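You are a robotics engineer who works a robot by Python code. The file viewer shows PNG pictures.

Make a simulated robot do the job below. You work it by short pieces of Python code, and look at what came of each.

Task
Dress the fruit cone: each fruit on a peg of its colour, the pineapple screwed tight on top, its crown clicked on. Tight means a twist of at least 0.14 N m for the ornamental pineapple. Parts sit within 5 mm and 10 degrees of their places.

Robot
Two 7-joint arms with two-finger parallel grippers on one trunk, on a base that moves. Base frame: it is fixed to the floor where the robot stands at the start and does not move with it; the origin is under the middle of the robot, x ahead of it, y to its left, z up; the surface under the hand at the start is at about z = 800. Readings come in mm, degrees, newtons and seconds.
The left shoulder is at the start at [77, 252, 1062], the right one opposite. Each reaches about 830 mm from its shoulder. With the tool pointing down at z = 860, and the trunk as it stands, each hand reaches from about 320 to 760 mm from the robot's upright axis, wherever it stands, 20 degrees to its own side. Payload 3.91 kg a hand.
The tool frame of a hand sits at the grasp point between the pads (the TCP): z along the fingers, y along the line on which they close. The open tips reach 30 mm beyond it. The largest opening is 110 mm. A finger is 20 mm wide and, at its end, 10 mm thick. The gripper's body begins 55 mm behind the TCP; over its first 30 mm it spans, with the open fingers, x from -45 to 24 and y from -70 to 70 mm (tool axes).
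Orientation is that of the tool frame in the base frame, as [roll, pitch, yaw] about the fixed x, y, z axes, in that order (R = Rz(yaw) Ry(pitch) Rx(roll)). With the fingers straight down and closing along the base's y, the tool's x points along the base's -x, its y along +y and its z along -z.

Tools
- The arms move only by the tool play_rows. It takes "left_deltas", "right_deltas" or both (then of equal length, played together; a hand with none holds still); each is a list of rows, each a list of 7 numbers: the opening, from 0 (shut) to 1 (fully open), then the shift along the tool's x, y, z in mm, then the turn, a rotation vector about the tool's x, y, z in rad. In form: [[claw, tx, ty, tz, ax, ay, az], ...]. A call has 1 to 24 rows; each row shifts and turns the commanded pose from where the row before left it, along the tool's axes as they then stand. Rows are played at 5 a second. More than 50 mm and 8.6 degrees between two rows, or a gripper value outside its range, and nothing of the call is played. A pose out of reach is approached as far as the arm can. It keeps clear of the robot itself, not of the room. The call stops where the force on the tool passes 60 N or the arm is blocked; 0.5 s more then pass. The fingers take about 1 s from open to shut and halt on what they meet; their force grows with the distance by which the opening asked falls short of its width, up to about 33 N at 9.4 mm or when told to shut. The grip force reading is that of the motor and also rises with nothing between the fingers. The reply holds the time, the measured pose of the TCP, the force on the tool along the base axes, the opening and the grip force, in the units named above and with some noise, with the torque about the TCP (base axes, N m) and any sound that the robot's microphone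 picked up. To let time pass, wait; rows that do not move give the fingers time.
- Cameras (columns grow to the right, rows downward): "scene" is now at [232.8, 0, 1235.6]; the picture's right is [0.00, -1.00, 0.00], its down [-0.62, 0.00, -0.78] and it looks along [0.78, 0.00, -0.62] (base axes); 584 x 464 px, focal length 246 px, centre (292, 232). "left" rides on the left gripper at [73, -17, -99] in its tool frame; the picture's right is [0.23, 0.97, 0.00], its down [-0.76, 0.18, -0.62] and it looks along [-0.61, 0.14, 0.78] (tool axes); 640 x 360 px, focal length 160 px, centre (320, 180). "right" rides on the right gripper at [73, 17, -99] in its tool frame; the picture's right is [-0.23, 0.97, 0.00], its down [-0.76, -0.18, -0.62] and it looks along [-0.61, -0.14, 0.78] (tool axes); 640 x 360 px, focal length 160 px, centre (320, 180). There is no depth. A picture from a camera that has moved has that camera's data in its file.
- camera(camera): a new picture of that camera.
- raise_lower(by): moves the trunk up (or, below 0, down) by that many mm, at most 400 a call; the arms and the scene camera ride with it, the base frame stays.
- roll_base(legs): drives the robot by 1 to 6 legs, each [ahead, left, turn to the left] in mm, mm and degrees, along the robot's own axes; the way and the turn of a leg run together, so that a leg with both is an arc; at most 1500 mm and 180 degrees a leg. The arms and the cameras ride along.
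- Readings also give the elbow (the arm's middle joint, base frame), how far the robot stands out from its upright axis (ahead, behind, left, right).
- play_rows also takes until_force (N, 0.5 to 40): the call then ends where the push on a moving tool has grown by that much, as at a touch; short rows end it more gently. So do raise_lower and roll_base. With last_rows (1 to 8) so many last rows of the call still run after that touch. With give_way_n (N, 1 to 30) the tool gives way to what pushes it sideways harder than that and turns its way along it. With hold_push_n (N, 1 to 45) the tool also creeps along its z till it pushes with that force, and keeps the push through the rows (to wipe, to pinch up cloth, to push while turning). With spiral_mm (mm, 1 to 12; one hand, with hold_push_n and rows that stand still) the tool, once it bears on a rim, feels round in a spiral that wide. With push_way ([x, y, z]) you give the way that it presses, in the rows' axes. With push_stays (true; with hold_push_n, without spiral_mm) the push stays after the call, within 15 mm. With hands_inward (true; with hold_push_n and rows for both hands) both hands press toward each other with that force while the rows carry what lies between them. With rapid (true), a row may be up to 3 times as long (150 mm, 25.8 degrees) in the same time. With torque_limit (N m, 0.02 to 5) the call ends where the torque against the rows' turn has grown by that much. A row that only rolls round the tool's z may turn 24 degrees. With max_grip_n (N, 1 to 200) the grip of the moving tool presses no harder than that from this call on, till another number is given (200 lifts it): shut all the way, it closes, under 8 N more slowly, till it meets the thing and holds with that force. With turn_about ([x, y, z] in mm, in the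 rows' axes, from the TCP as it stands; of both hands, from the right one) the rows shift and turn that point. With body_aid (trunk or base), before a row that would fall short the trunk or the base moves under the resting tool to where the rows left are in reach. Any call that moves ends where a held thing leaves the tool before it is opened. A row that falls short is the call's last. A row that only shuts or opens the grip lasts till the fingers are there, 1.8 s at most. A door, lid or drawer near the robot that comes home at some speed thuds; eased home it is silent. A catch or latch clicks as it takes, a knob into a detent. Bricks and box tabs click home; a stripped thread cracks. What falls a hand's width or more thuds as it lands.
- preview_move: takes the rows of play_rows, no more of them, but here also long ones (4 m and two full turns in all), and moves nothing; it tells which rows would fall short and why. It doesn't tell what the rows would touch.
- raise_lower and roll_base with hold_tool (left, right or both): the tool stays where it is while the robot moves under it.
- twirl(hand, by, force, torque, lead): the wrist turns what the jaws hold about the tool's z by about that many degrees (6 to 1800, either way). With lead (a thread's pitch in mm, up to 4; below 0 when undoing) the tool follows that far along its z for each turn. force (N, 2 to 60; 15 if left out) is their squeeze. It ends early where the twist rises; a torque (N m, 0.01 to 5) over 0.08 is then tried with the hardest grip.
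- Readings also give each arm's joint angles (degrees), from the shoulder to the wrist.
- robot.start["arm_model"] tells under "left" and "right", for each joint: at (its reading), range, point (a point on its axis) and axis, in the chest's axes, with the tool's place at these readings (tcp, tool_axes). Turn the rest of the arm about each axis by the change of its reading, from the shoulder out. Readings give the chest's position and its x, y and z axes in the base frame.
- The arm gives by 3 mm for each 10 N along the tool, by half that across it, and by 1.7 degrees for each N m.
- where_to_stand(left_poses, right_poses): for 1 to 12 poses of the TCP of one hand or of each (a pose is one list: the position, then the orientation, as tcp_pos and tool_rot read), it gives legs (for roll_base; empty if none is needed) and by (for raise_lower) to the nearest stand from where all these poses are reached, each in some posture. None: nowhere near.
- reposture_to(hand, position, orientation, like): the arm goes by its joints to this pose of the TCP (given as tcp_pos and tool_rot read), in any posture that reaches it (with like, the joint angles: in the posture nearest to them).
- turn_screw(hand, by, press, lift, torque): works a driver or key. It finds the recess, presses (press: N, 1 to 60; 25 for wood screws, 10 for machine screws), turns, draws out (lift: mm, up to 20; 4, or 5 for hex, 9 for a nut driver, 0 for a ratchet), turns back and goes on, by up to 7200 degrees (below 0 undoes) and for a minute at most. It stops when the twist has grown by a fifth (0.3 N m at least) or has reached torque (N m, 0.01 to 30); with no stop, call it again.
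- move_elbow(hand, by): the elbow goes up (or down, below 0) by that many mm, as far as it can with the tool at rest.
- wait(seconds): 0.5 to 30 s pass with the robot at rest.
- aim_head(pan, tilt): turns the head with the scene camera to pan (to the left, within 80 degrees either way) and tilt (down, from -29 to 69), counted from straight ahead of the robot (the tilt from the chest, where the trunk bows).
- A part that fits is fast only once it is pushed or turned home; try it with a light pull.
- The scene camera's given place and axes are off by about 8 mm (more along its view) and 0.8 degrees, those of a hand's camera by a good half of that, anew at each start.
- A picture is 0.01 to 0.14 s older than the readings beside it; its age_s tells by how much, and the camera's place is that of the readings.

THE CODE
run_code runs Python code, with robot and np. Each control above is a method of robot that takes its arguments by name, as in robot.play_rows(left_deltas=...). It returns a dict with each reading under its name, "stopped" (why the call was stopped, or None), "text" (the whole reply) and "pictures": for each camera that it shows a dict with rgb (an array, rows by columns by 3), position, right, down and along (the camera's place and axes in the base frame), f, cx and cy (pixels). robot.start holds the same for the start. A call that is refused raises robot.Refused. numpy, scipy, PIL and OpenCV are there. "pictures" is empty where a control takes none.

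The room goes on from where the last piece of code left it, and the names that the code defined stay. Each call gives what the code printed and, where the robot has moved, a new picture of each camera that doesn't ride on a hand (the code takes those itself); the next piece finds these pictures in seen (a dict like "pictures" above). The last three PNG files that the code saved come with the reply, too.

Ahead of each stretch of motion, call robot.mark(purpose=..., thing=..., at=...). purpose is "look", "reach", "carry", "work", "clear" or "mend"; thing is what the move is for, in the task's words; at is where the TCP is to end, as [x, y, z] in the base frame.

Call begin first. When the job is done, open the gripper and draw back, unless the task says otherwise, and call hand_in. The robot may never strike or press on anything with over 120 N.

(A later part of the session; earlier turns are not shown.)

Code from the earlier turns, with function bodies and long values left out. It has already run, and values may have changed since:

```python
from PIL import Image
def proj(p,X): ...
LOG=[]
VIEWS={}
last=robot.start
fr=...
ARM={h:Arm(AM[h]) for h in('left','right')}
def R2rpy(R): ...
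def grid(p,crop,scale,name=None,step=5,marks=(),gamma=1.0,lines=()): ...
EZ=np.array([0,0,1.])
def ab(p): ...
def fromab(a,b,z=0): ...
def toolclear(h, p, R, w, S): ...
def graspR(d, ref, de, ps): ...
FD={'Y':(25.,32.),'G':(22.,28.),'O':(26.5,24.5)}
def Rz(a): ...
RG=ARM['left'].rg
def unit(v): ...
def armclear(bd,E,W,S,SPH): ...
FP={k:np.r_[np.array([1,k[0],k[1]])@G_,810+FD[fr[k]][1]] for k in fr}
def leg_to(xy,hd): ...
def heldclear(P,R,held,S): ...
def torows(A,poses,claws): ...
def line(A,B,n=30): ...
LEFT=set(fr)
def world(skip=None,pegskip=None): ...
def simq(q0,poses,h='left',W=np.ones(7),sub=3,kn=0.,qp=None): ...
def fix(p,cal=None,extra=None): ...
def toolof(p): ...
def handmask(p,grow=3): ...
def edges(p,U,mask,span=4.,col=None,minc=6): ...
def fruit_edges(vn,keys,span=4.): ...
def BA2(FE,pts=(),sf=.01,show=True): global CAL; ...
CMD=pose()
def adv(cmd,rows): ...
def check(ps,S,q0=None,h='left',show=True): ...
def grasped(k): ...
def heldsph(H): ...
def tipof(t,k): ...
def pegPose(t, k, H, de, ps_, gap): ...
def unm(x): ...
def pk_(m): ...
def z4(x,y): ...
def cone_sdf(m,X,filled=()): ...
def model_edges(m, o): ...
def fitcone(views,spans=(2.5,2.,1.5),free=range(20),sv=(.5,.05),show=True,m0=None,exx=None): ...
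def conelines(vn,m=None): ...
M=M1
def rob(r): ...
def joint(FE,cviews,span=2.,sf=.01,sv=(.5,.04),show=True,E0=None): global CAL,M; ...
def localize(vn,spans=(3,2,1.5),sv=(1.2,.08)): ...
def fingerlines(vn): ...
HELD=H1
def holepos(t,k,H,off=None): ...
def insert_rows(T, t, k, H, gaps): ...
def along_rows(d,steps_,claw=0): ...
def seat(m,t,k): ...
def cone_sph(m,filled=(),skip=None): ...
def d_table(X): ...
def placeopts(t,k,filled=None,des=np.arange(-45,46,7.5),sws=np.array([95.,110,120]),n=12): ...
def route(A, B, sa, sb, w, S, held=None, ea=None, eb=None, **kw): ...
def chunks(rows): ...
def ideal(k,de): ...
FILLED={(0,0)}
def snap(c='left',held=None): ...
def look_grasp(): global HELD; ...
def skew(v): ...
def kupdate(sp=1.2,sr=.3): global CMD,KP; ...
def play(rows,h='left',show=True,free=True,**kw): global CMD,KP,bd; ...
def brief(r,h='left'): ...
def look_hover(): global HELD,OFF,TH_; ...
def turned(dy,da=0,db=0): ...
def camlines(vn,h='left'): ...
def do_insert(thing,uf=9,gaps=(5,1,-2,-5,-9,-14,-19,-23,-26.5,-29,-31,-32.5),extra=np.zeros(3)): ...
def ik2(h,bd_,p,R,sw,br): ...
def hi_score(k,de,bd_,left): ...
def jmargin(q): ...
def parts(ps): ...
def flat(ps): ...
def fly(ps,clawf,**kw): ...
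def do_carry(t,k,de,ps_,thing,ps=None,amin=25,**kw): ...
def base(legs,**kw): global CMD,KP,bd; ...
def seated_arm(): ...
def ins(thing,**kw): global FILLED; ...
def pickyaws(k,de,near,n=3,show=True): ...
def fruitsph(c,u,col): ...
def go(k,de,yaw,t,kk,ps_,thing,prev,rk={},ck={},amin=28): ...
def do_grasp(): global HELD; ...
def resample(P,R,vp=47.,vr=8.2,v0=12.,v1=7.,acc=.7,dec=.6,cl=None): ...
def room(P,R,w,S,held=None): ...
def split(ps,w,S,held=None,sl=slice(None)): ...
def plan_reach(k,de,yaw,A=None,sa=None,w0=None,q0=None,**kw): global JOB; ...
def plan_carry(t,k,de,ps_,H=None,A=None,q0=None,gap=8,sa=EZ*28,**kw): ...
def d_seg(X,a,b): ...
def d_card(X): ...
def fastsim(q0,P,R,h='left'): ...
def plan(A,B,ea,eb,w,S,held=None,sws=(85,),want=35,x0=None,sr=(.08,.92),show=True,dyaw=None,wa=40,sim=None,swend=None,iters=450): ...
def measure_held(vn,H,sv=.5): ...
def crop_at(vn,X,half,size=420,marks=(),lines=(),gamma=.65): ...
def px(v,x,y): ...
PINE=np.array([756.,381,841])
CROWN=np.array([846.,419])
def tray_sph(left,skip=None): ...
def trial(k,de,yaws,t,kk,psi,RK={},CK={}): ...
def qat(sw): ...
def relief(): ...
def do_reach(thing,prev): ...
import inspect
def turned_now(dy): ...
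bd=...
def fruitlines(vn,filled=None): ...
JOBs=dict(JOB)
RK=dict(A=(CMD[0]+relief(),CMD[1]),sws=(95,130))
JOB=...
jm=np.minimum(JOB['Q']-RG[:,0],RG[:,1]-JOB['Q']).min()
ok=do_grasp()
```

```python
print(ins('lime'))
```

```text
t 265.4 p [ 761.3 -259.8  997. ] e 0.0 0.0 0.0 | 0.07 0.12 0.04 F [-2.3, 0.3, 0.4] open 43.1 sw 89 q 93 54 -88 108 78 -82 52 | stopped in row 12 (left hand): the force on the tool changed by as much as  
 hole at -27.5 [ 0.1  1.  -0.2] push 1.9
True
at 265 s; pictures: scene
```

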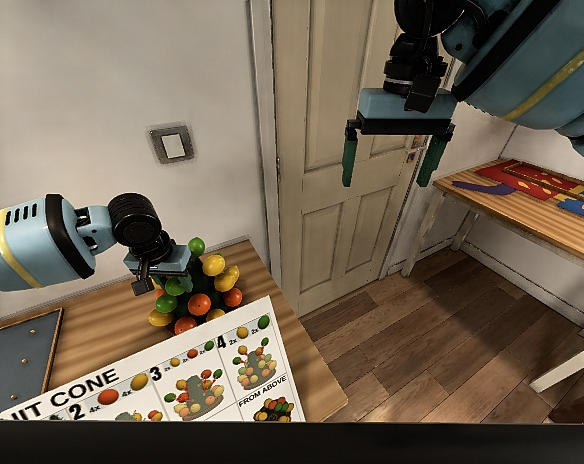

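```python
RK=dict(A=(CMD[0]+relief(),CMD[1]),sws=(95,130))
plan_reach((0,1),26,135,**RK)
G=JOB['G'];ps=plan_carry(2,0,26,0,ideal((0,1),26),G,JOB['Q'][-1])
jm=np.minimum(JOB['Q']-RG[:,0],RG[:,1]-JOB['Q']).min()
if jm>10 and JOB['amin']>30: ok=do_reach('lemon','lime');print(ok)
```

```text
len 545 turn 42 cost 576 | tool 15 23 27 51 65 54 45 36 42 36 43 50 61 38 15 | arm 114 119 122 125 117 103 90 83 75 70 69 68 72 80 88 | self 94 reach 236 jm 7 q6 79 ztop 1047
  things 2 8 18 25 54 94 109 137 168 140 | card 69 72 77 78 73 63 54 45 36 42 | wall 229
 sim arm 86 98 111 98 86 77 74 84 92 99 end 99 self 110 jm [ 73  31  26  15  73  25 118] err 0.0 sw 88 87 92 100 113 128 136 q 74 110 -120 121 60 -64 -3
  rows 19 every row is in reach
len 580 turn 79 cost 663 | tool 27 46 60 57 43 43 58 78 99 113 85 65 50 31 12 | arm 101 98 85 70 62 64 70 83 96 113 123 118 113 111 106 | self 106 reach 94 jm 7 q6 78 ztop 1038
  things 136 161 127 107 85 60 52 44 37 30 | card 68 90 99 99 99 99 99 99 99 99 | wall 96 | held 104 117 126 101 80 65 45 29 15 6
 sim arm 100 92 69 74 94 116 105 91 85 end 85 self 109 jm [75 29 29 15 60 29 97] err 0.0 sw 130 114 102 93 87 86 q 93 54 -82 74 103 -83 -74
  rows 17 seated arm 76 tool [ 25. 210. 113. 161.] q 91 52 -83 76 102 -80 -71
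t 270.2 p [448.5 161.1 852.8] e 0.2 -0.7 1.8 | 0.09 -0.18 0.04 F [-1.0, -1.0, -0.2] open 66.2 sw 137 q 72 110 -119 122 60 -64 -2 |  
 foreseen [-0.2   0.31 19.14]
 held 71 med 0.07 c [-0.14  0.46 19.12] moved [ 0.05  0.16 -0.02]
True
at 270 s; pictures: scene, l.png
```

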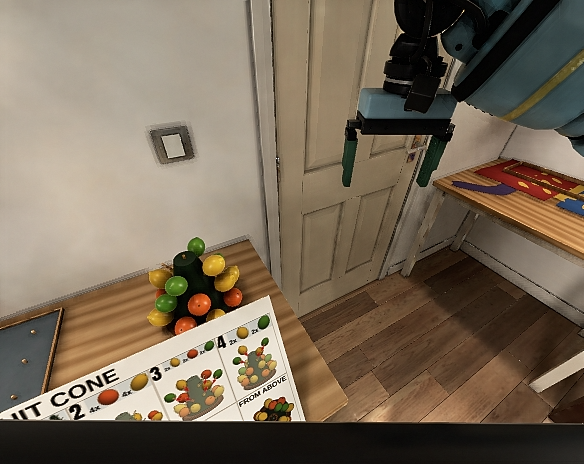

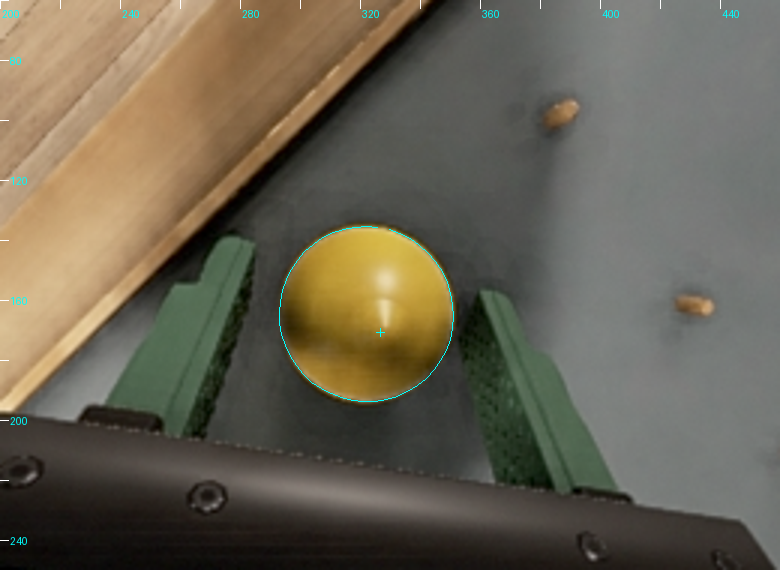

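```python
ok=do_grasp();print(ok)
if ok: print(do_carry(2,0,26,0,'lemon'))
```

```text
t 271.3 p [448.5 161.1 852.9] e 0.1 -0.3 0.9 | 0.08 -0.18 0.04 F [0.0, 0.1, 0.9] open 45.4 sw 137 q 72 110 -119 122 60 -64 -2 |  {'left_mean force': [-0.12, 0.06, -0.24]}
 foreseen [-0.18  0.46 19.19]
 held 45 med 0.05 c [-0.15  0.04 19.21] moved [ 0.03 -0.31  0.03]
True
len 579 turn 79 cost 662 | tool 27 45 59 57 43 44 59 80 100 112 85 66 50 31 12 | arm 100 98 85 70 62 64 71 84 97 115 124 118 114 111 107 | self 106 reach 95 jm 7 q6 78 ztop 1040
  things 137 162 128 109 86 62 54 47 39 32 | card 69 91 99 99 99 99 99 99 99 99 | wall 96 | held 103 115 126 101 80 65 45 29 15 6
 sim arm 100 92 69 75 95 116 104 90 84 end 84 self 109 jm [76 30 30 15 61 28 97] err 0.0 sw 131 114 102 93 86 85 q 92 54 -81 74 102 -84 -73
  rows 17 seated arm 75 tool [ 26. 210. 112. 163.] q 90 52 -82 76 101 -80 -71
t 275.2 p [ 857.5 -194.4 1027.4] e 0.4 -0.7 0.3 | -0.15 -0.08 0.28 F [0.3, 1.1, -0.3] open 45.4 sw 86 q 92 54 -82 74 103 -84 -73 |  
 held 37 med 0.04 c [-0.06  0.03 19.25] moved [ 0.08 -0.02  0.04]
 localize L80 29 med 0.22 shift [ 0.23 -0.74  0.04 -0.01 -0.    0.01]
 gap 7.2 side [ 0.9 -1.   0.6] angle 0.3
True
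at 275 s; pictures: scene, r.png
```

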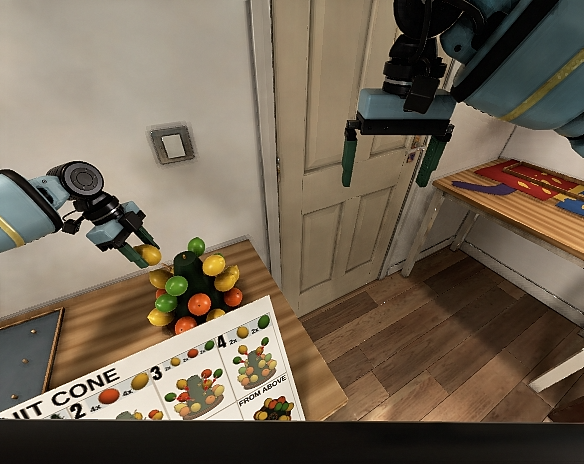

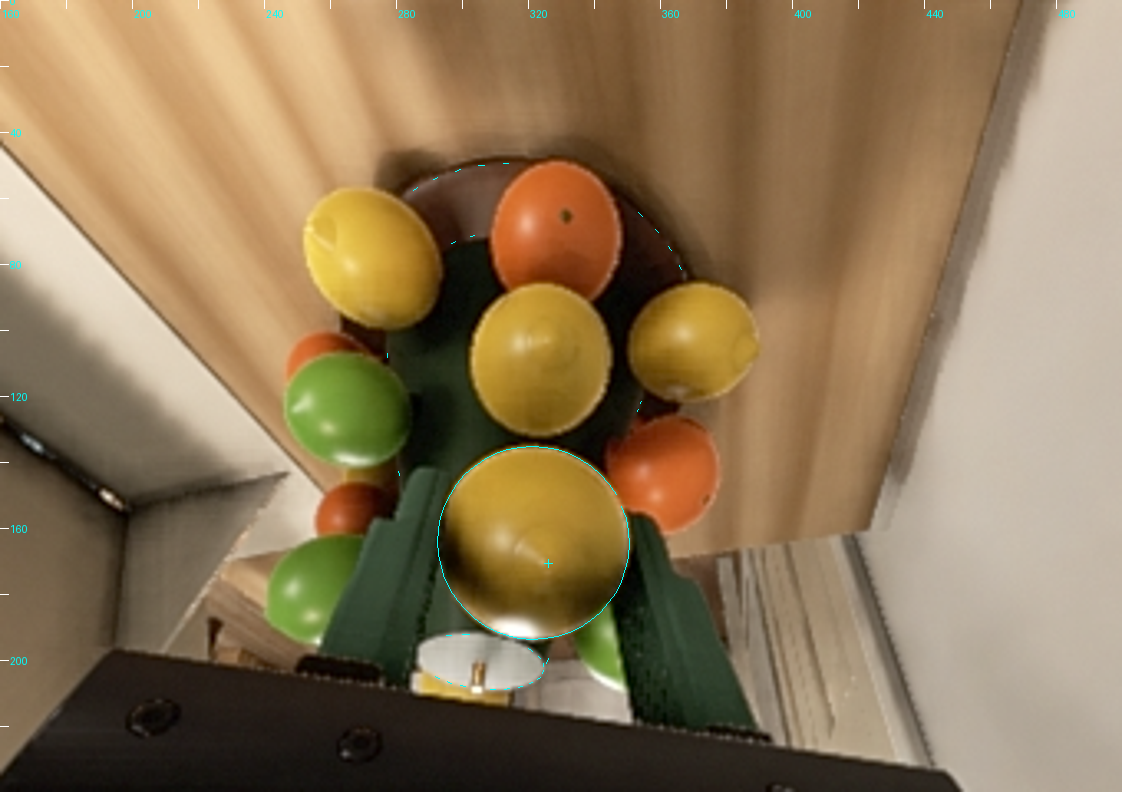

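```python
print(ins('lemon'),len(FILLED),LEFT)
```

```text
t 278.2 p [ 847.9 -216.2 1001.6] e 0.0 0.0 0.0 | -0.13 -0.1 0.26 F [-0.2, -0.4, 0.6] open 45.4 sw 86 q 90 52 -82 76 101 -80 -71 | stopped in row 12 (left hand): the force on the tool changed by as much as  
 hole at -27.9 [ 0.4  0.2 -0.4] push 0.1
True 18 set()
at 278 s; pictures: scene
```

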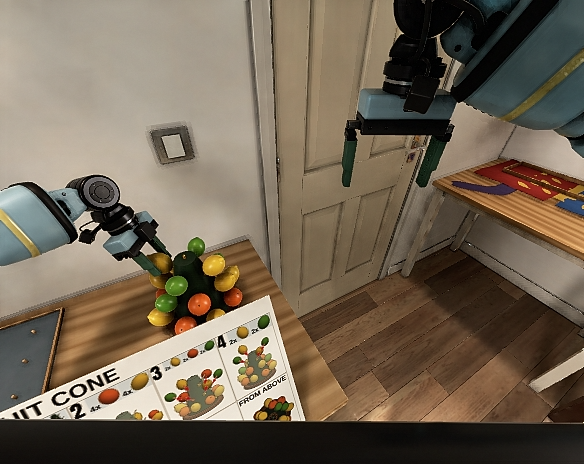

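```python
print(PINE,CROWN)
def vis(X,minpx=0):
    out=[]
    for n,p in VIEWS.items():
        try: q=fix(p)
        except Exception as e: continue
        v=X-q['position'];z=v@q['along']
        if z<20: continue
        u=proj(q,X);H,W=p['rgb'].shape[:2]
        if 5<u[0]<W-5 and 5<u[1]<H-5: out.append((round(q['f']/z,2),n,u.round(),v.round()))
    return sorted(out,key=lambda o:-o[0])
for o in vis(np.r_[PINE[:2],845])[:14]: print(o)
print()
for o in vis(np.r_[CROWN,830])[:10]: print(o)
```

```text
[756. 381. 841.] [846. 419.]
(np.float64(1.03), 'L75', array([539., 273.]), array([ 140.,  209., -123.]))
(np.float64(1.03), 'L76', array([540., 272.]), array([ 140.,  209., -123.]))
(np.float64(1.02), 'L23', array([364., 355.]), array([ 164.,  116., -122.]))
(np.float64(1.01), 'L52', array([426., 203.]), array([-57., 175., -50.]))
(np.float64(1.01), 'L53', array([426., 203.]), array([-57., 175., -50.]))
(np.float64(0.94), 'L39', array([603., 124.]), array([ 137.,  297., -129.]))
(np.float64(0.94), 'L40', array([603., 123.]), array([ 136.,  296., -128.]))
(np.float64(0.87), 'L30', array([403., 207.]), array([199.,  51., -39.]))
(np.float64(0.87), 'L31', array([404., 208.]), array([200.,  54., -39.]))
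(np.float64(0.8), 'L55', array([339., 201.]), array([ 26., 198., -35.]))
(np.float64(0.8), 'L56', array([339., 200.]), array([ 26., 198., -34.]))
(np.float64(0.8), 'L78', array([602., 277.]), array([ 337.,  217., -129.]))
(np.float64(0.8), 'L79', array([602., 277.]), array([ 338.,  217., -129.]))
(np.float64(0.72), 'L8', array([396., 235.]), array([ 34., 244., -78.]))

(np.float64(1.15), 'L45', array([620., 192.]), array([248., 142., -79.]))
(np.float64(1.15), 'L46', array([619., 192.]), array([248., 141., -78.]))
(np.float64(0.89), 'L75', array([556., 331.]), array([ 230.,  247., -138.]))
(np.float64(0.89), 'L76', array([557., 330.]), array([ 230.,  247., -138.]))
(np.float64(0.81), 'L39', array([628., 174.]), array([ 227.,  335., -144.]))
(np.float64(0.81), 'L40', array([628., 173.]), array([ 226.,  334., -143.]))
(np.float64(0.72), 'L52', array([341., 197.]), array([ 33., 213., -65.]))
(np.float64(0.72), 'L53', array([341., 197.]), array([ 33., 213., -65.]))
(np.float64(0.68), 'L78', array([614., 295.]), array([ 427.,  255., -144.]))
(np.float64(0.68), 'L79', array([614., 295.]), array([ 428.,  255., -144.]))
at 278 s; pictures: none, as the robot has not moved
```

```python
def sheet(ims,name,cols=3):
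    w=max(i.width for i in ims);h=max(i.height for i in ims);S=Image.new('RGB',(w*cols,h*((len(ims)+cols-1)//cols)))
    for j,i in enumerate(ims): S.paste(i,((j%cols)*w,(j//cols)*h))
    S.save(name)
sheet([crop_at(v,np.r_[PINE[:2],845],60,480) for v in ['L52','L30','L55','L39','L75','L8']],'a.png')
sheet([crop_at(v,np.r_[CROWN,830],36,480) for v in ['L52','L30','L55','L45','L39','L36']],'b.png')
```

```text
at 278 s; pictures: a.png, b.png
```

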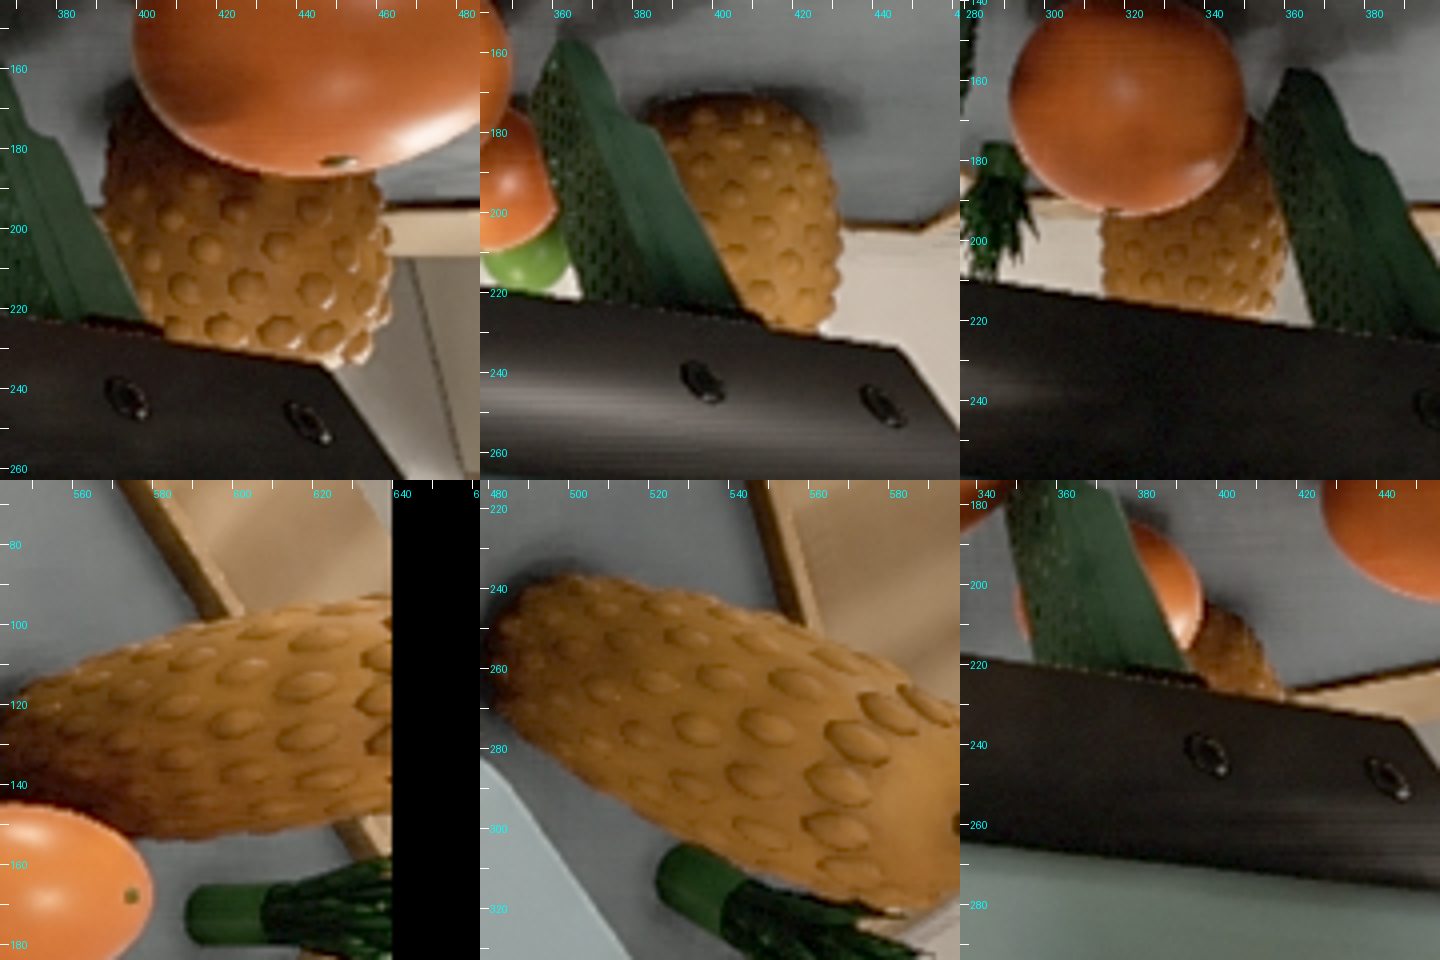

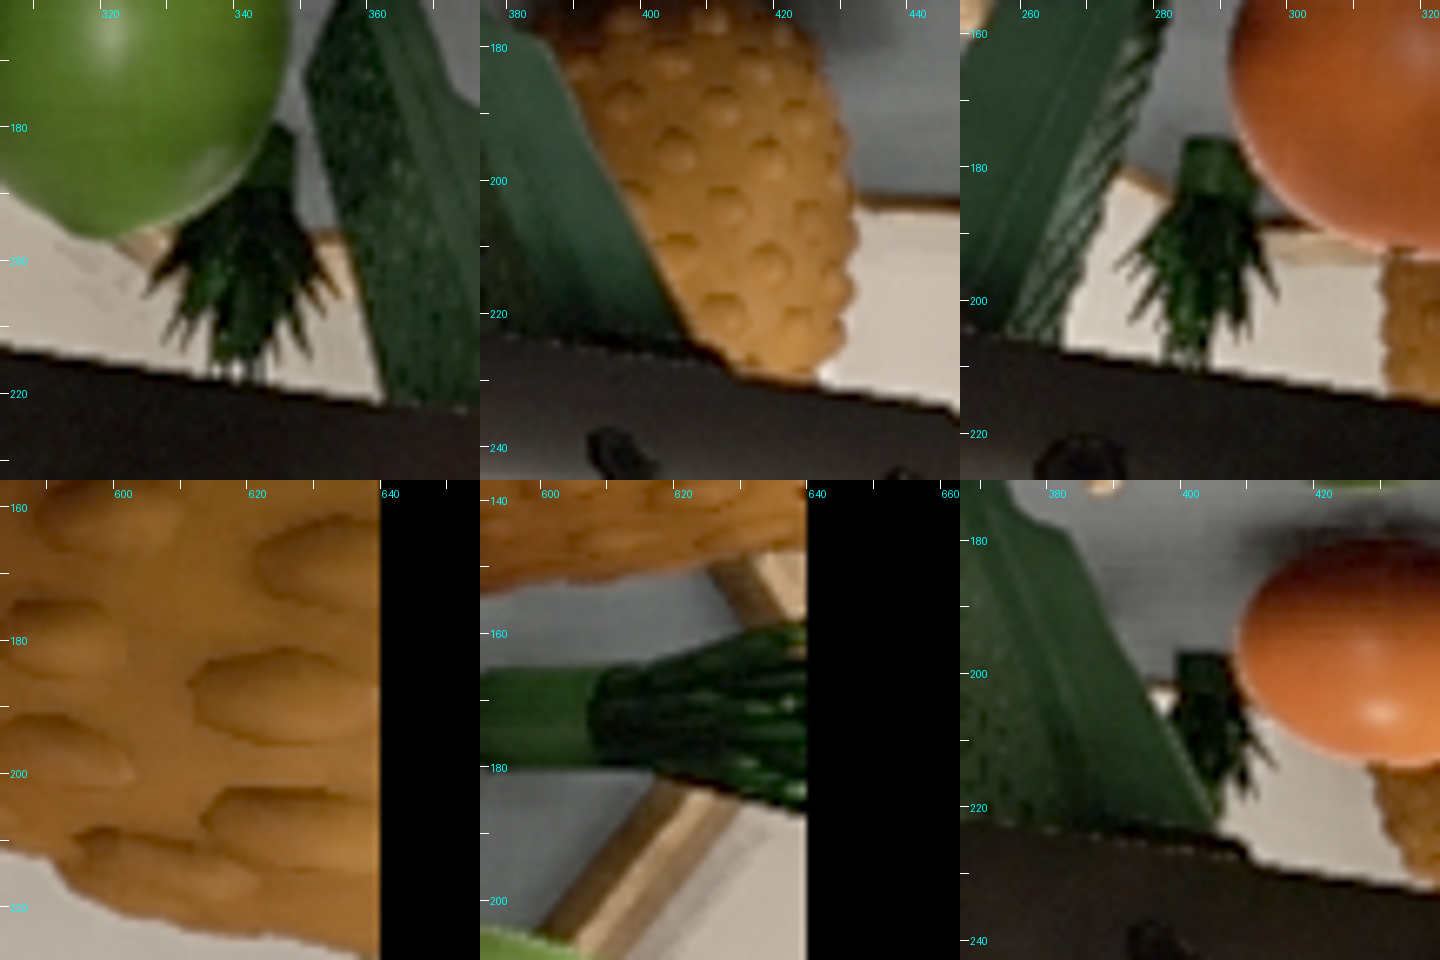

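```python
import cv2
from PIL import ImageDraw
def upright(vn,c,half,z0,z1,sc=4,gamma=.6,step=10,ax=None):
    q=fix(VIEWS[vn]);v=np.r_[c[:2],0]-np.r_[q['position'][:2],0];f=unit(v);r=np.cross(f,EZ)
    xs=(np.arange(int(2*half*sc))+.5)/sc-half;zs=z1-(np.arange(int((z1-z0)*sc))+.5)/sc
    X=np.r_[c[:2],0]+xs[None,:,None]*r+zs[:,None,None]*EZ;U=proj(q,X.reshape(-1,3)).reshape(len(zs),len(xs),2).astype(np.float32)
    im=cv2.remap((255*(q['rgb']/255.)**gamma).astype(np.uint8),U[...,0]-.5,U[...,1]-.5,cv2.INTER_CUBIC);im=Image.fromarray(im);d=ImageDraw.Draw(im)
    for x in range(-int(half//step)*step,int(half)+1,step): d.line([(x+half)*sc,0,(x+half)*sc,8 if x else 20],fill='cyan');d.text(((x+half)*sc+2,8),str(x),fill='cyan')
    for z in range(int(-(-z0//step)*step),int(z1),step): d.line([0,(z1-z)*sc,8,(z1-z)*sc],fill='cyan');d.text((10,(z1-z)*sc-5),str(z),fill='cyan')
    d.text((half*sc-60,im.height-12),f"{vn} az{np.degrees(np.arctan2(f[1],f[0])):.0f} d{np.linalg.norm(v):.0f} z{q['position'][2]:.0f}",fill='yellow');return im
sheet([upright(v,PINE,45,790,905,4.5) for v in ['L52','L30','L55','L39','L75','L78']],'a.png')
sheet([upright(v,CROWN,35,795,875,6,.45) for v in ['L52','L55','L39','L75','L78','L36']],'b.png')
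```

```text
at 278 s; pictures: a.png, b.png
```

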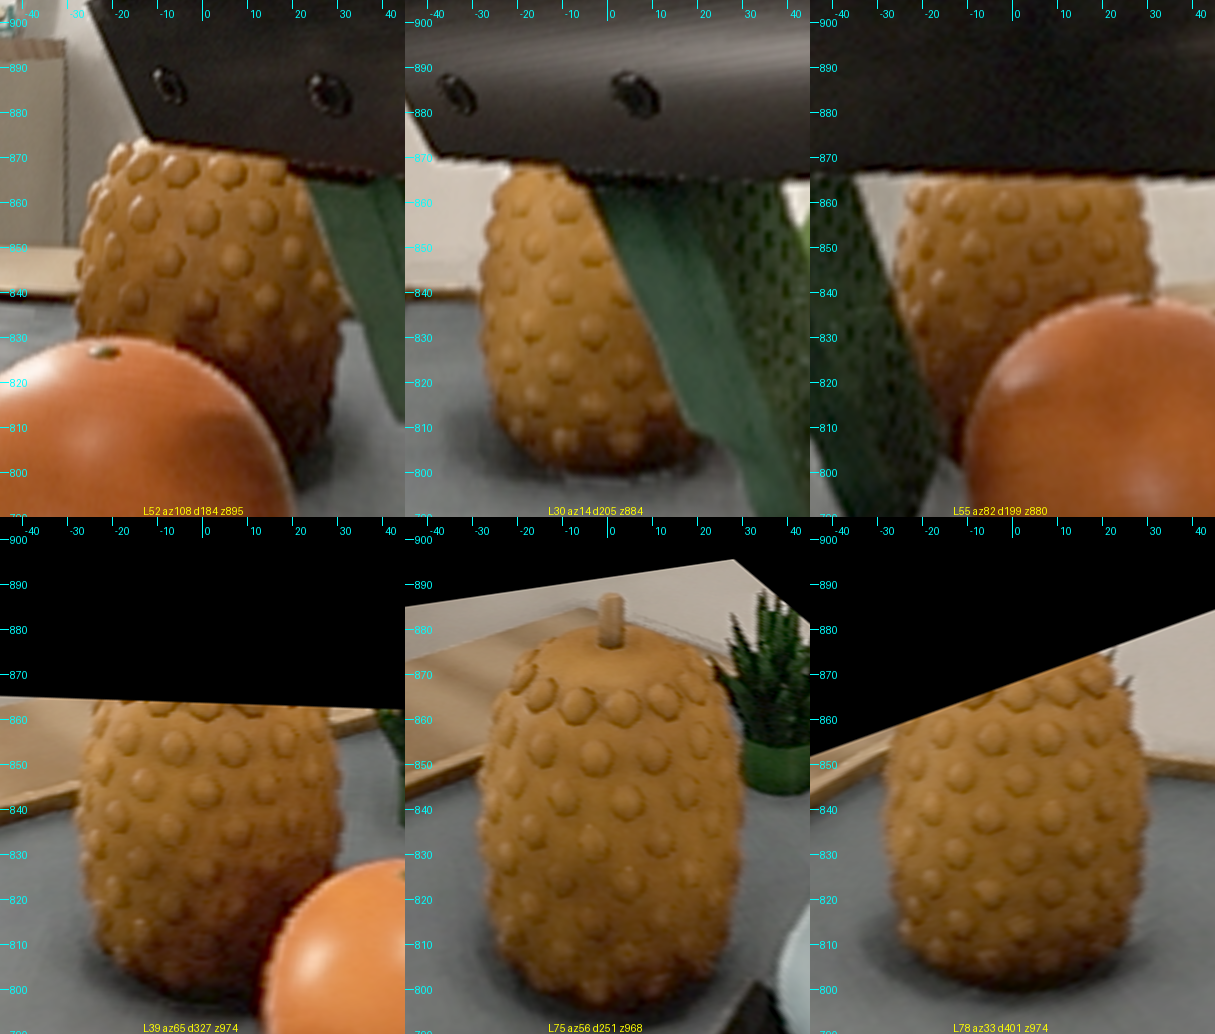

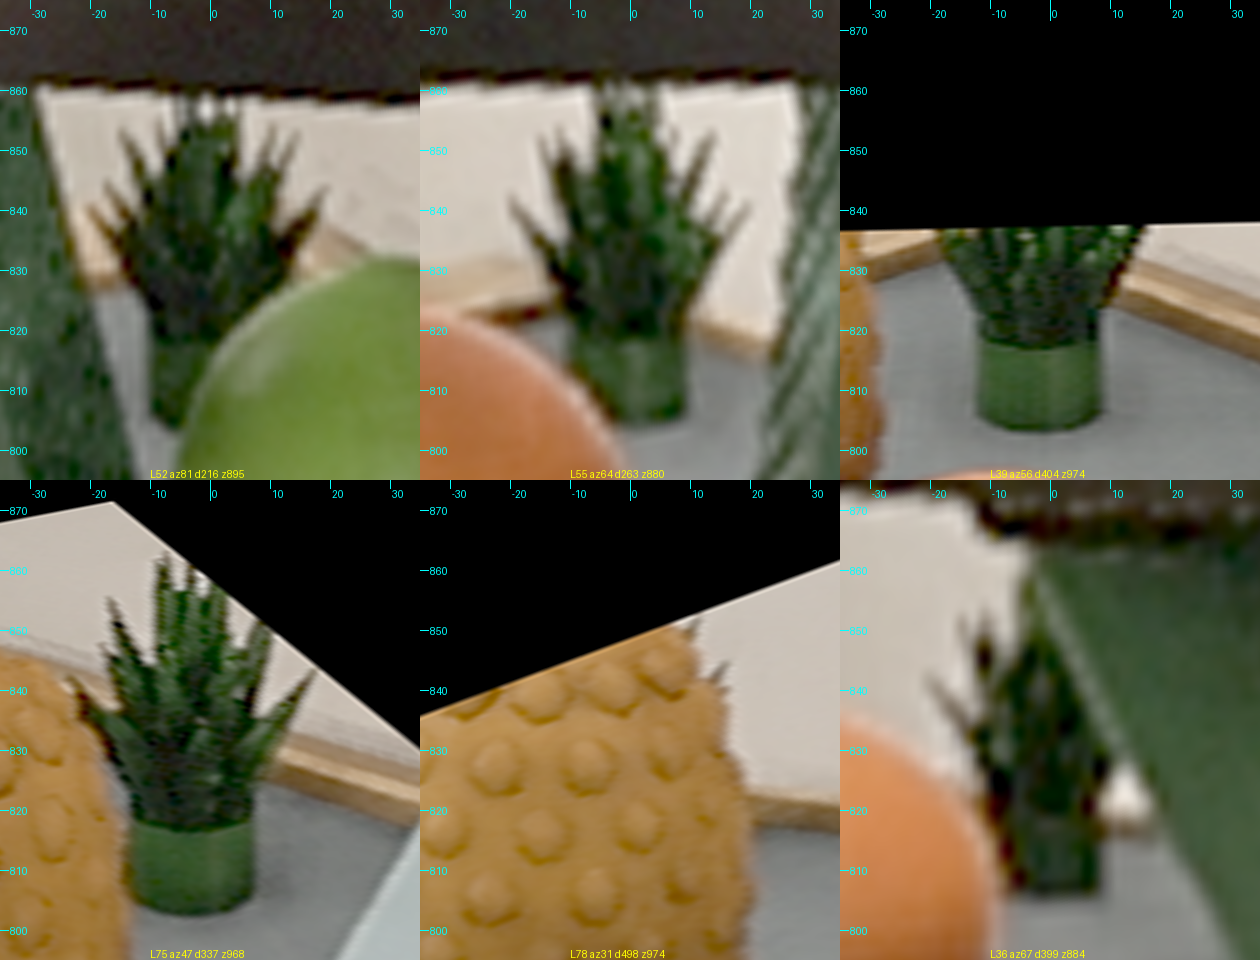

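```python
top=np.r_[M['c'],M['top']]
sheet([upright(v,top,14,995,1025,14,.6,5) for v in ['L69','L70','L73','L74','L80','L77']],'a.png')
print(last['robot x, y, heading'],ab(np.r_[last['robot x, y, heading'][:2],0]),bd[0],R2rpy(bd[1]),RG)
for k in range(4): print(seat(M,2,k)[0]-top)
```

```text
[237.6, -364.1, -19.0] [ 168.67 -400.72    0.  ] [ 233.67 -364.2  1247.16] [ -0.01  11.61 -18.89] [[ -66.  170.]
 [ -23.  147.]
 [-147.  147.]
 [   2.  144.]
 [-164.  164.]
 [-115.  115.]
 [-172.  172.]]
[ 24.39  61.57 -20.6 ]
[-58.94  23.35 -23.43]
[-24.39 -61.57 -20.6 ]
[ 58.94 -23.35 -23.43]
at 278 s; pictures: a.png
```

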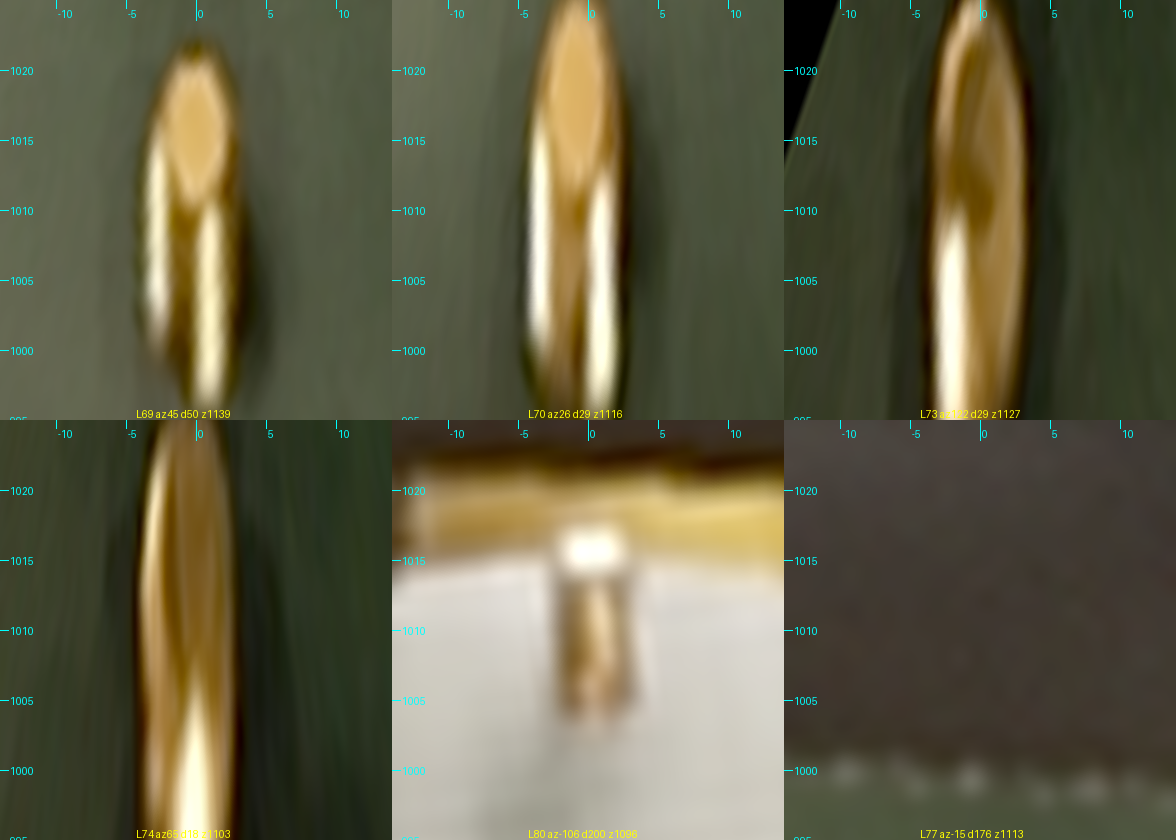

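```python
PINE=np.array([756.5,380.3,841.]);CROWN=np.array([845.,420.5])
o0=np.r_[last['robot x, y, heading'][:2],0];hd0=last['robot x, y, heading'][2];bd_now=bd
def standbd(a,b,hd,dz=0):
    H=Rz(np.array(np.radians(hd-hd0)));o=fromab(a,b);o=np.r_[o[:2],0];return o+H@(bd_now[0]-o0)+EZ*dz,H@bd_now[1]
sw=np.arange(90,151,10.)
def ascore(bd_,p,R,sw=sw):
    n=len(p);q,E,W,Sh,cs=ik2('left',bd_,np.repeat(p[:,None],len(sw),1),np.repeat(R[:,None],len(sw),1),np.tile(sw,(n,1)),-1);da,ds=armclear(bd_,E,W,Sh,np.zeros((0,4)))
    jm=np.minimum(q-RG[:,0],RG[:,1]-q)[...,:6].min(-1);return np.min([da,ds+15,jm*3,(642.8-np.linalg.norm(W-Sh,axis=-1))*2,np.abs(q[...,5])*1.5],0),q,np.linalg.norm(W-Sh,axis=-1)
Rv=lambda de,yaw:graspR(EZ,np.array([1.,0,0]),de,yaw)[0]
T=[(np.r_[PINE[:2],858],Rv(0,150)),(np.r_[M['c'],1060],Rv(0,150)),(np.r_[M['c'],1090],Rv(0,150)),(np.r_[CROWN,838],Rv(0,150))]
for de,yaw in((-30,220),(-30,180),(-20,220)):
    R=Rv(de,yaw);T+=[(np.r_[CROWN,815]-R[:,2]*22,R),(np.r_[M['c'],1085]-R[:,2]*22,R)]
P_=np.array([t[0] for t in T]);R_=np.array([t[1] for t in T])
for dz in (0,-60):
  for hd in (-19,-30,-10):
    for a in (170,200):
        for b in (-300,-250,-200,-150):
            sc,q,L=ascore(standbd(a,b,hd,dz),P_,R_);s=sc.max(1)
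            if min(s[:3])>15: print(dz,hd,a,b,s.round().astype(int),L[:,0].round().astype(int))
```

```text
0 -19 170 -300 [  18   83   82 -241    9   68 -203   94 -227   75] [634 564 565 728 638 531 666 472 664 540]
0 -19 170 -250 [  67   67   66 -246   52   56    7   82    2   61] [610 595 596 706 617 569 639 507 642 576]
0 -19 170 -200 [ 109   28   26 -250   71   39   54   67   40   42] [588 629 630 686 598 608 616 544 623 614]
0 -19 200 -300 [  65   86   85 -235   56   68 -193   94    6   76] [610 540 541 704 615 511 644 450 640 519]
0 -19 200 -250 [ 110   72   70 -240   69   57   53   81   52   62] [585 572 574 680 592 550 616 487 617 556]
0 -19 200 -200 [ 110   53   52 -245   75   42   59   67   82   46] [563 607 609 660 573 591 592 526 597 595]
0 -30 170 -300 [  44   94   90 -186   37   68 -127   93 -169   78] [621 515 517 713 624 483 656 424 649 493]
0 -30 170 -250 [  75   96   95 -200   53   77   32   97   38   76] [593 547 548 688 599 522 627 459 624 529]
0 -30 170 -200 [  77   83   81 -212   58   66   40   92   81   73] [569 581 582 665 578 562 600 497 602 567]
0 -30 170 -150 [  74   52   50 -222   71   51   35   78   85   57] [548 617 618 645 560 604 577 537 583 607]
0 -30 200 -300 [  71   95   89 -175   37   70   15   88   33   76] [599 492 493 690 602 464 635 402 626 472]
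0 -30 200 -250 [  70   97   97 -191   23   76    9   99   59   75] [570 524 526 663 576 504 605 440 600 509]
0 -30 200 -200 [ 73  85  83   6  37  66 -15  89  60  71] [545 560 561 640 553 545 578 479 577 549]
0 -30 200 -150 [71 69 68 47 59 53 15 78 71 58] [523 597 598 619 535 588 553 521 558 590]
0 -10 170 -250 [  24   19   17 -265    8   33 -239   60 -254   34] [631 633 634 728 639 605 658 544 664 613]
0 -10 200 -300 [  29   62   62 -259   18   51 -230   76 -247   56] [628 579 580 723 634 548 659 488 659 557]
0 -10 200 -250 [  75   43   43 -261   59   36   18   61    9   39] [605 611 612 702 613 586 634 524 638 593]
-60 -19 170 -300 [  50   80   79 -264   50   68 -226   91 -250   71] [618 567 572 713 618 537 646 479 646 548]
-60 -19 170 -250 [ 100   65   63 -268   76   52   48   80   40   58] [593 599 603 690 595 574 619 513 623 583]
-60 -19 200 -300 [  98   83   82 -259   73   68   39   91   44   72] [594 544 548 688 594 518 623 457 621 527]
-60 -19 200 -250 [ 110   70   67 -263   78   53   68   80   88   60] [568 576 581 664 570 556 595 494 597 564]
-60 -19 200 -200 [109  51  49   1  84  38  67  66  92  43] [545 611 615 642 550 597 570 532 577 602]
-60 -30 170 -300 [  76   90   90 -214   38   71   14   88   24   66] [605 520 524 697 603 490 636 432 631 501]
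-60 -30 170 -250 [  94   95   86 -228   45   67   17  101   67   77] [577 551 555 671 577 528 606 467 605 537]
-60 -30 170 -200 [  91   80   78 -239   49   63   37   89   59   69] [551 585 589 648 555 568 578 504 582 574]
-60 -30 170 -150 [99 45 37 30 63 47 40 77 60 52] [530 620 624 628 536 609 554 544 563 614]
-60 -30 200 -300 [  95   85   89 -203   42   67   17   92   54   69] [582 496 501 673 580 471 615 411 607 481]
-60 -30 200 -250 [  91   88   89 -219   54   63   41   98   57   80] [552 529 533 646 553 510 583 447 580 518]
-60 -30 200 -200 [98 82 81 41 59 61 40 89 66 70] [526 564 568 622 530 551 555 486 556 557]
-60 -30 200 -150 [97 67 64 67 65 48 43 76 68 54] [504 601 605 601 510 594 529 527 536 597]
-60 -10 200 -300 [  61   60   59 -278   59   50    7   74    4   53] [612 582 587 708 613 554 639 495 641 564]
-60 -10 200 -250 [ 108   42   39 -280   77   34   59   60   47   36] [589 614 618 686 592 592 613 530 619 600]
at 278 s; pictures: none, as the robot has not moved
```

```python
T=[(np.r_[PINE[:2],858],Rv(0,150)),(np.r_[M['c'],1060],Rv(0,150)),(np.r_[M['c'],1090],Rv(0,150))]
for de,yaw in((-15,220),(-15,195),(-20,210)):
    R=Rv(de,yaw);T+=[(np.r_[CROWN,815]-R[:,2]*24,R),(np.r_[M['c'],1085]-R[:,2]*24,R)]
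P_=np.array([t[0] for t in T]);R_=np.array([t[1] for t in T])
for hd in (-24,-28,-32):
    for a in (180,190):
        for b in (-210,-190,-170):
            sc,q,L=ascore(standbd(a,b,hd),P_,R_);s=sc.max(1)
            print(hd,a,b,s.round().astype(int),L[:,0].round().astype(int))
print([ (s['robot x, y, heading'],ab(np.r_[s['robot x, y, heading'][:2],0])[:2].round()) for s in LOG[::25]])
```

```text
-24 180 -210 [102  70  69  45  63  37  73  73  66] [574 593 594 620 582 624 560 606 566]
-24 180 -190 [102  62  62  60  57  54  66  79  60] [566 607 608 613 597 616 575 598 582]
-24 180 -170 [111  43  40  74  48  70  59  80  53] [558 621 623 606 613 608 591 591 598]
-24 190 -210 [93 71 70 61 63 54 73 78 65] [566 586 587 612 576 616 554 598 560]
-24 190 -190 [93 64 63 77 58 71 67 80 60] [557 600 601 604 591 607 569 590 576]
-24 190 -170 [102  55  54  89  49  84  60  81  53] [549 615 616 597 607 599 585 582 592]
-28 180 -210 [77 81 81 58 74 50 81 78 75] [568 575 577 614 565 618 543 600 549]
-28 180 -190 [75 75 74 74 67 67 77 79 69] [559 590 591 606 580 609 558 591 565]
-28 180 -170 [74 68 66 89 61 84 70 80 64] [551 604 605 598 596 601 574 584 581]
-28 190 -210 [76 82 82 75 74 66 81 71 76] [560 568 569 605 559 610 537 592 543]
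-28 190 -190 [74 76 75 88 68 84 77 72 69] [551 583 584 597 574 601 552 583 559]
-28 190 -170 [73 69 68 89 61 84 71 73 63] [542 597 598 590 590 592 568 575 575]
-32 180 -210 [76 91 90 68 79 59 91 57 81] [564 558 559 609 548 613 526 595 532]
-32 180 -190 [75 86 84 81 78 71 85 57 80] [554 572 573 600 563 604 541 586 548]
-32 180 -170 [74 80 79 82 72 70 79 57 73] [545 587 588 592 579 595 556 578 564]
-32 190 -210 [75 92 91 74 79 64 91 41 80] [556 551 552 600 541 605 519 587 526]
-32 190 -190 [74 87 85 74 78 63 85 40 79] [546 565 566 592 557 596 535 578 542]
-32 190 -170 [72 81 80 74 72 62 80 40 74] [537 580 581 584 573 587 550 570 558]
[([-0.0, -1.2, 0.1], array([-0., -1.])), ([237.5, -362.8, -24.8], array([ 169., -399.])), ([237.4, -367.1, -34.7], array([ 168., -404.])), ([237.4, -367.1, -34.7], array([ 168., -404.])), ([237.7, -364.0, -19.0], array([ 169., -401.]))]
at 278 s; pictures: none, as the robot has not moved
```

```python
goal=fromab(180,-190)[:2];leg=leg_to(goal,-28);print(goal,leg)
d=tipof(2,0)[1];sa=unit(d-CMD[1][:,2])*55;A1=(CMD[0]+sa,CMD[1]);w0=2*FD['Y'][0]+6.5
q1=simq(last['left_joint angles'],resample(*line(CMD,A1)))[-1];print(A1[0],q1.round())
def drivepose(s):
    th=np.radians(leg[2])*s;v=np.array(leg[:2])*s*np.sinc(th/2/np.pi);v=Rz(np.array(np.radians(hd0)+th/2))[:2,:2]@v;H=Rz(np.array(th));return lambda p:o0+np.r_[v,0]+H@(p-o0),H
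for s in np.linspace(0,1,6):
    f,H=drivepose(s);p=f(A1[0]);R=H@A1[1];b_=(f(bd[0]),H@bd[1]);_,_,Pj,_=ARM['left'].fk(q1);Pj=Pj@b_[1].T+b_[0]
    print(round(s,1),ab(f(o0))[:2].round(),p.round(),toolclear('left',p[None],R[None],w0,world()).round()[0],np.round(armclear(b_,Pj[3],Pj[5],Pj[1],world())),'right',ab(f(np.array(last['right_tcp_pos']))).round(),ab(f(np.array(last['right_elbow']))).round())
```

```text
[ 211.07 -154.75] [-107.91555026968346, 181.59158973319052, -9.0]
[ 858.58 -189.08 1048.22] [ 94.  54. -80.  74. 103. -86. -73.]
0.0 [ 169. -401.] [ 859. -189. 1048.] [ 22. 230.  97. 209.] [ 91. 110.] right [ 505. -752. 1271.] [ 260. -882. 1328.]
0.2 [ 168. -358.] [ 856. -167. 1048.] [ 21. 231.  95. 209.] [ 98. 110.] right [ 493. -720. 1271.] [ 244. -843. 1328.]
0.4 [ 169. -316.] [ 854. -145. 1048.] [ 31. 234.  92. 209.] [105. 110.] right [ 482. -688. 1271.] [ 230. -803. 1328.]
0.6 [ 171. -274.] [ 852. -123. 1048.] [ 48. 237.  88. 209.] [109. 110.] right [ 473. -655. 1271.] [ 217. -762. 1328.]
0.8 [ 175. -232.] [ 852. -101. 1048.] [ 66. 240.  83. 209.] [103. 110.] right [ 464. -623. 1271.] [ 205. -721. 1328.]
1.0 [ 180. -190.] [ 852.  -79. 1048.] [ 86. 245.  78. 209.] [ 97. 110.] right [ 457. -590. 1271.] [ 194. -680. 1328.]
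at 278 s; pictures: none, as the robot has not moved
```

```python
robot.mark(purpose='clear',thing='lemon',at=A1[0].round().tolist())
v=CMD[1].T@sa
r=play([[w0/110,0,0,0,0,0,0]]+[[w0/110,*map(float,v*f),0,0,0] for f in (.2,.4,.4)])
if not r['stopped']:
    robot.mark(purpose='reach',thing='pineapple',at=[756,380,858])
    base([leg]);bd0=bd
    vn=snap('scene');print(vn)
```

```text
t 279.8 p [ 856.7 -188.4 1046.7] e -1.9 0.7 -1.6 | -0.13 -0.06 0.26 F [0.8, 0.1, -0.5] open 55.4 sw 84 q 93 54 -79 75 102 -86 -73 |  
t 282.4 p [ 849.4  -77.2 1046.5] e 0.0 0.0 0.0 | 0.0 0.0 0.0 F [0.5, 0.1, -0.7] open 55.4 sw 84 q 93 54 -79 75 102 -86 -73 |  
[209.4, -155.8, -27.7] [206.9, -154.2, 1246.7] [ -0.02  11.56 -27.82]
S81
at 282 s; pictures: scene
```

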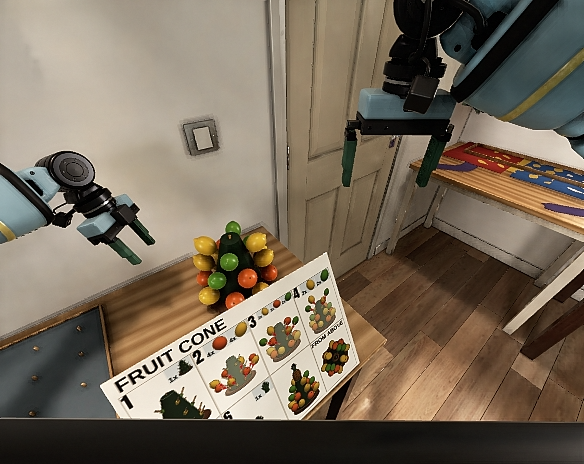

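```python
vn=snap('left');save_=grid(VIEWS[vn],(0,0,640,360),2,'l.png',40,gamma=.7);print(vn)
def tray2(pine=True,crown=True):
    S=[np.r_[FP[k][:2],813,5] for k in fr]
    if pine: S+=[np.r_[PINE+[0,0,z],r] for z,r in((-13,27),(0,29),(13,26),(40,6))]
    if crown: S+=[np.r_[CROWN,815,12],np.r_[CROWN,841,23]]
    return np.array(S)
Sc=cone_sph(M,FILLED)
PH=np.array([[0,0,17+13,27],[0,0,17,29],[0,0,17-13,26],[0,0,17+25,16]],float)
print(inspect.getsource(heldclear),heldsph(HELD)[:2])
for yaw in (170,200):
    G=(np.r_[PINE[:2],858],Rv(0,yaw));S=np.r_[tray2(),Sc]
    P,R=route(CMD,G,unit(np.array([-.2,1,.1]))*3,EZ*65,80,S,sws=(86,115),want=36);ps=resample(P,R,cl=room(P,R,80,S))
    split(ps,80,S,None,slice(-10,None));Q,_=check(flat(ps),S);print(len(ps),robot.preview_move(left_deltas=torows(CMD,flat(ps),.7))['text'])
    B=(np.r_[M['c'],1016+52+8],Rv(0,yaw+20));S=np.r_[tray2(False),Sc]
    P,R=route(G,B,EZ*30,EZ*10,56,S,PH,sws=(115,95),want=36);ps=resample(P,R,cl=room(P,R,56,S,PH));split(ps,56,S,PH,slice(-10,None));Q,_=check(flat(ps),S,Q[-1]);print(len(ps))
```

```text
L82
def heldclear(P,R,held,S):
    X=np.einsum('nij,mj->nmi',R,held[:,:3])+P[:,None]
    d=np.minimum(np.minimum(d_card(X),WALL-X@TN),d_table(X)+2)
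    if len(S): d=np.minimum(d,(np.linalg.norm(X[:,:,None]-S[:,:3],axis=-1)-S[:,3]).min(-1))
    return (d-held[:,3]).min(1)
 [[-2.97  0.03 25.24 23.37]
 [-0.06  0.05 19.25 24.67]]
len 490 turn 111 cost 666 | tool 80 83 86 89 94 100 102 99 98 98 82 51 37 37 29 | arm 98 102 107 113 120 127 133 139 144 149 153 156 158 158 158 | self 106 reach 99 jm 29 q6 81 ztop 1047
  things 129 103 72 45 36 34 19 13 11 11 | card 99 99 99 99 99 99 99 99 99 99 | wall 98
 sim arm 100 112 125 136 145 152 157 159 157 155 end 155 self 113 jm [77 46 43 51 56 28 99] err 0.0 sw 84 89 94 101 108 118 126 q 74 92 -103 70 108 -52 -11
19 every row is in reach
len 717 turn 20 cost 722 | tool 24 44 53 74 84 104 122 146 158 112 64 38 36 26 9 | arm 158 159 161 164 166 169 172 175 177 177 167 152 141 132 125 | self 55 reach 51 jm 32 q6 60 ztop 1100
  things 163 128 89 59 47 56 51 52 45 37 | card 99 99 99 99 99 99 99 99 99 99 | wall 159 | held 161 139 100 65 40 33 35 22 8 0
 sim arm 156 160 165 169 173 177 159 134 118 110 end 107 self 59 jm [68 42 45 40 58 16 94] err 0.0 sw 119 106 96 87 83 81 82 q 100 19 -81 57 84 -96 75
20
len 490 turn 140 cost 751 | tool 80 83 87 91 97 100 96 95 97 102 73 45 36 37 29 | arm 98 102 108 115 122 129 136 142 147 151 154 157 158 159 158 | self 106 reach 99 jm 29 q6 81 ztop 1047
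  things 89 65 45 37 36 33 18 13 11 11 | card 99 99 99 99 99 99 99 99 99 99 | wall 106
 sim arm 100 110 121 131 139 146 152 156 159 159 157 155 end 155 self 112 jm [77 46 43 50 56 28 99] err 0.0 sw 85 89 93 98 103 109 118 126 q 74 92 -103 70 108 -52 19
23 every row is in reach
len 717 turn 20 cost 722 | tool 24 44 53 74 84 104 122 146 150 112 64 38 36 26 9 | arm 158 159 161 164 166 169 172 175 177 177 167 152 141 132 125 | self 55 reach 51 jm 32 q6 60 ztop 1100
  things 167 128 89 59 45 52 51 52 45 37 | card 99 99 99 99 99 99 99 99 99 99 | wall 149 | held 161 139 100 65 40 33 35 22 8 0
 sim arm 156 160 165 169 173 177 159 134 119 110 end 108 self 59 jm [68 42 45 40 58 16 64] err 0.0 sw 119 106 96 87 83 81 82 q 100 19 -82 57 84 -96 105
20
at 282 s; pictures: scene, l.png
```

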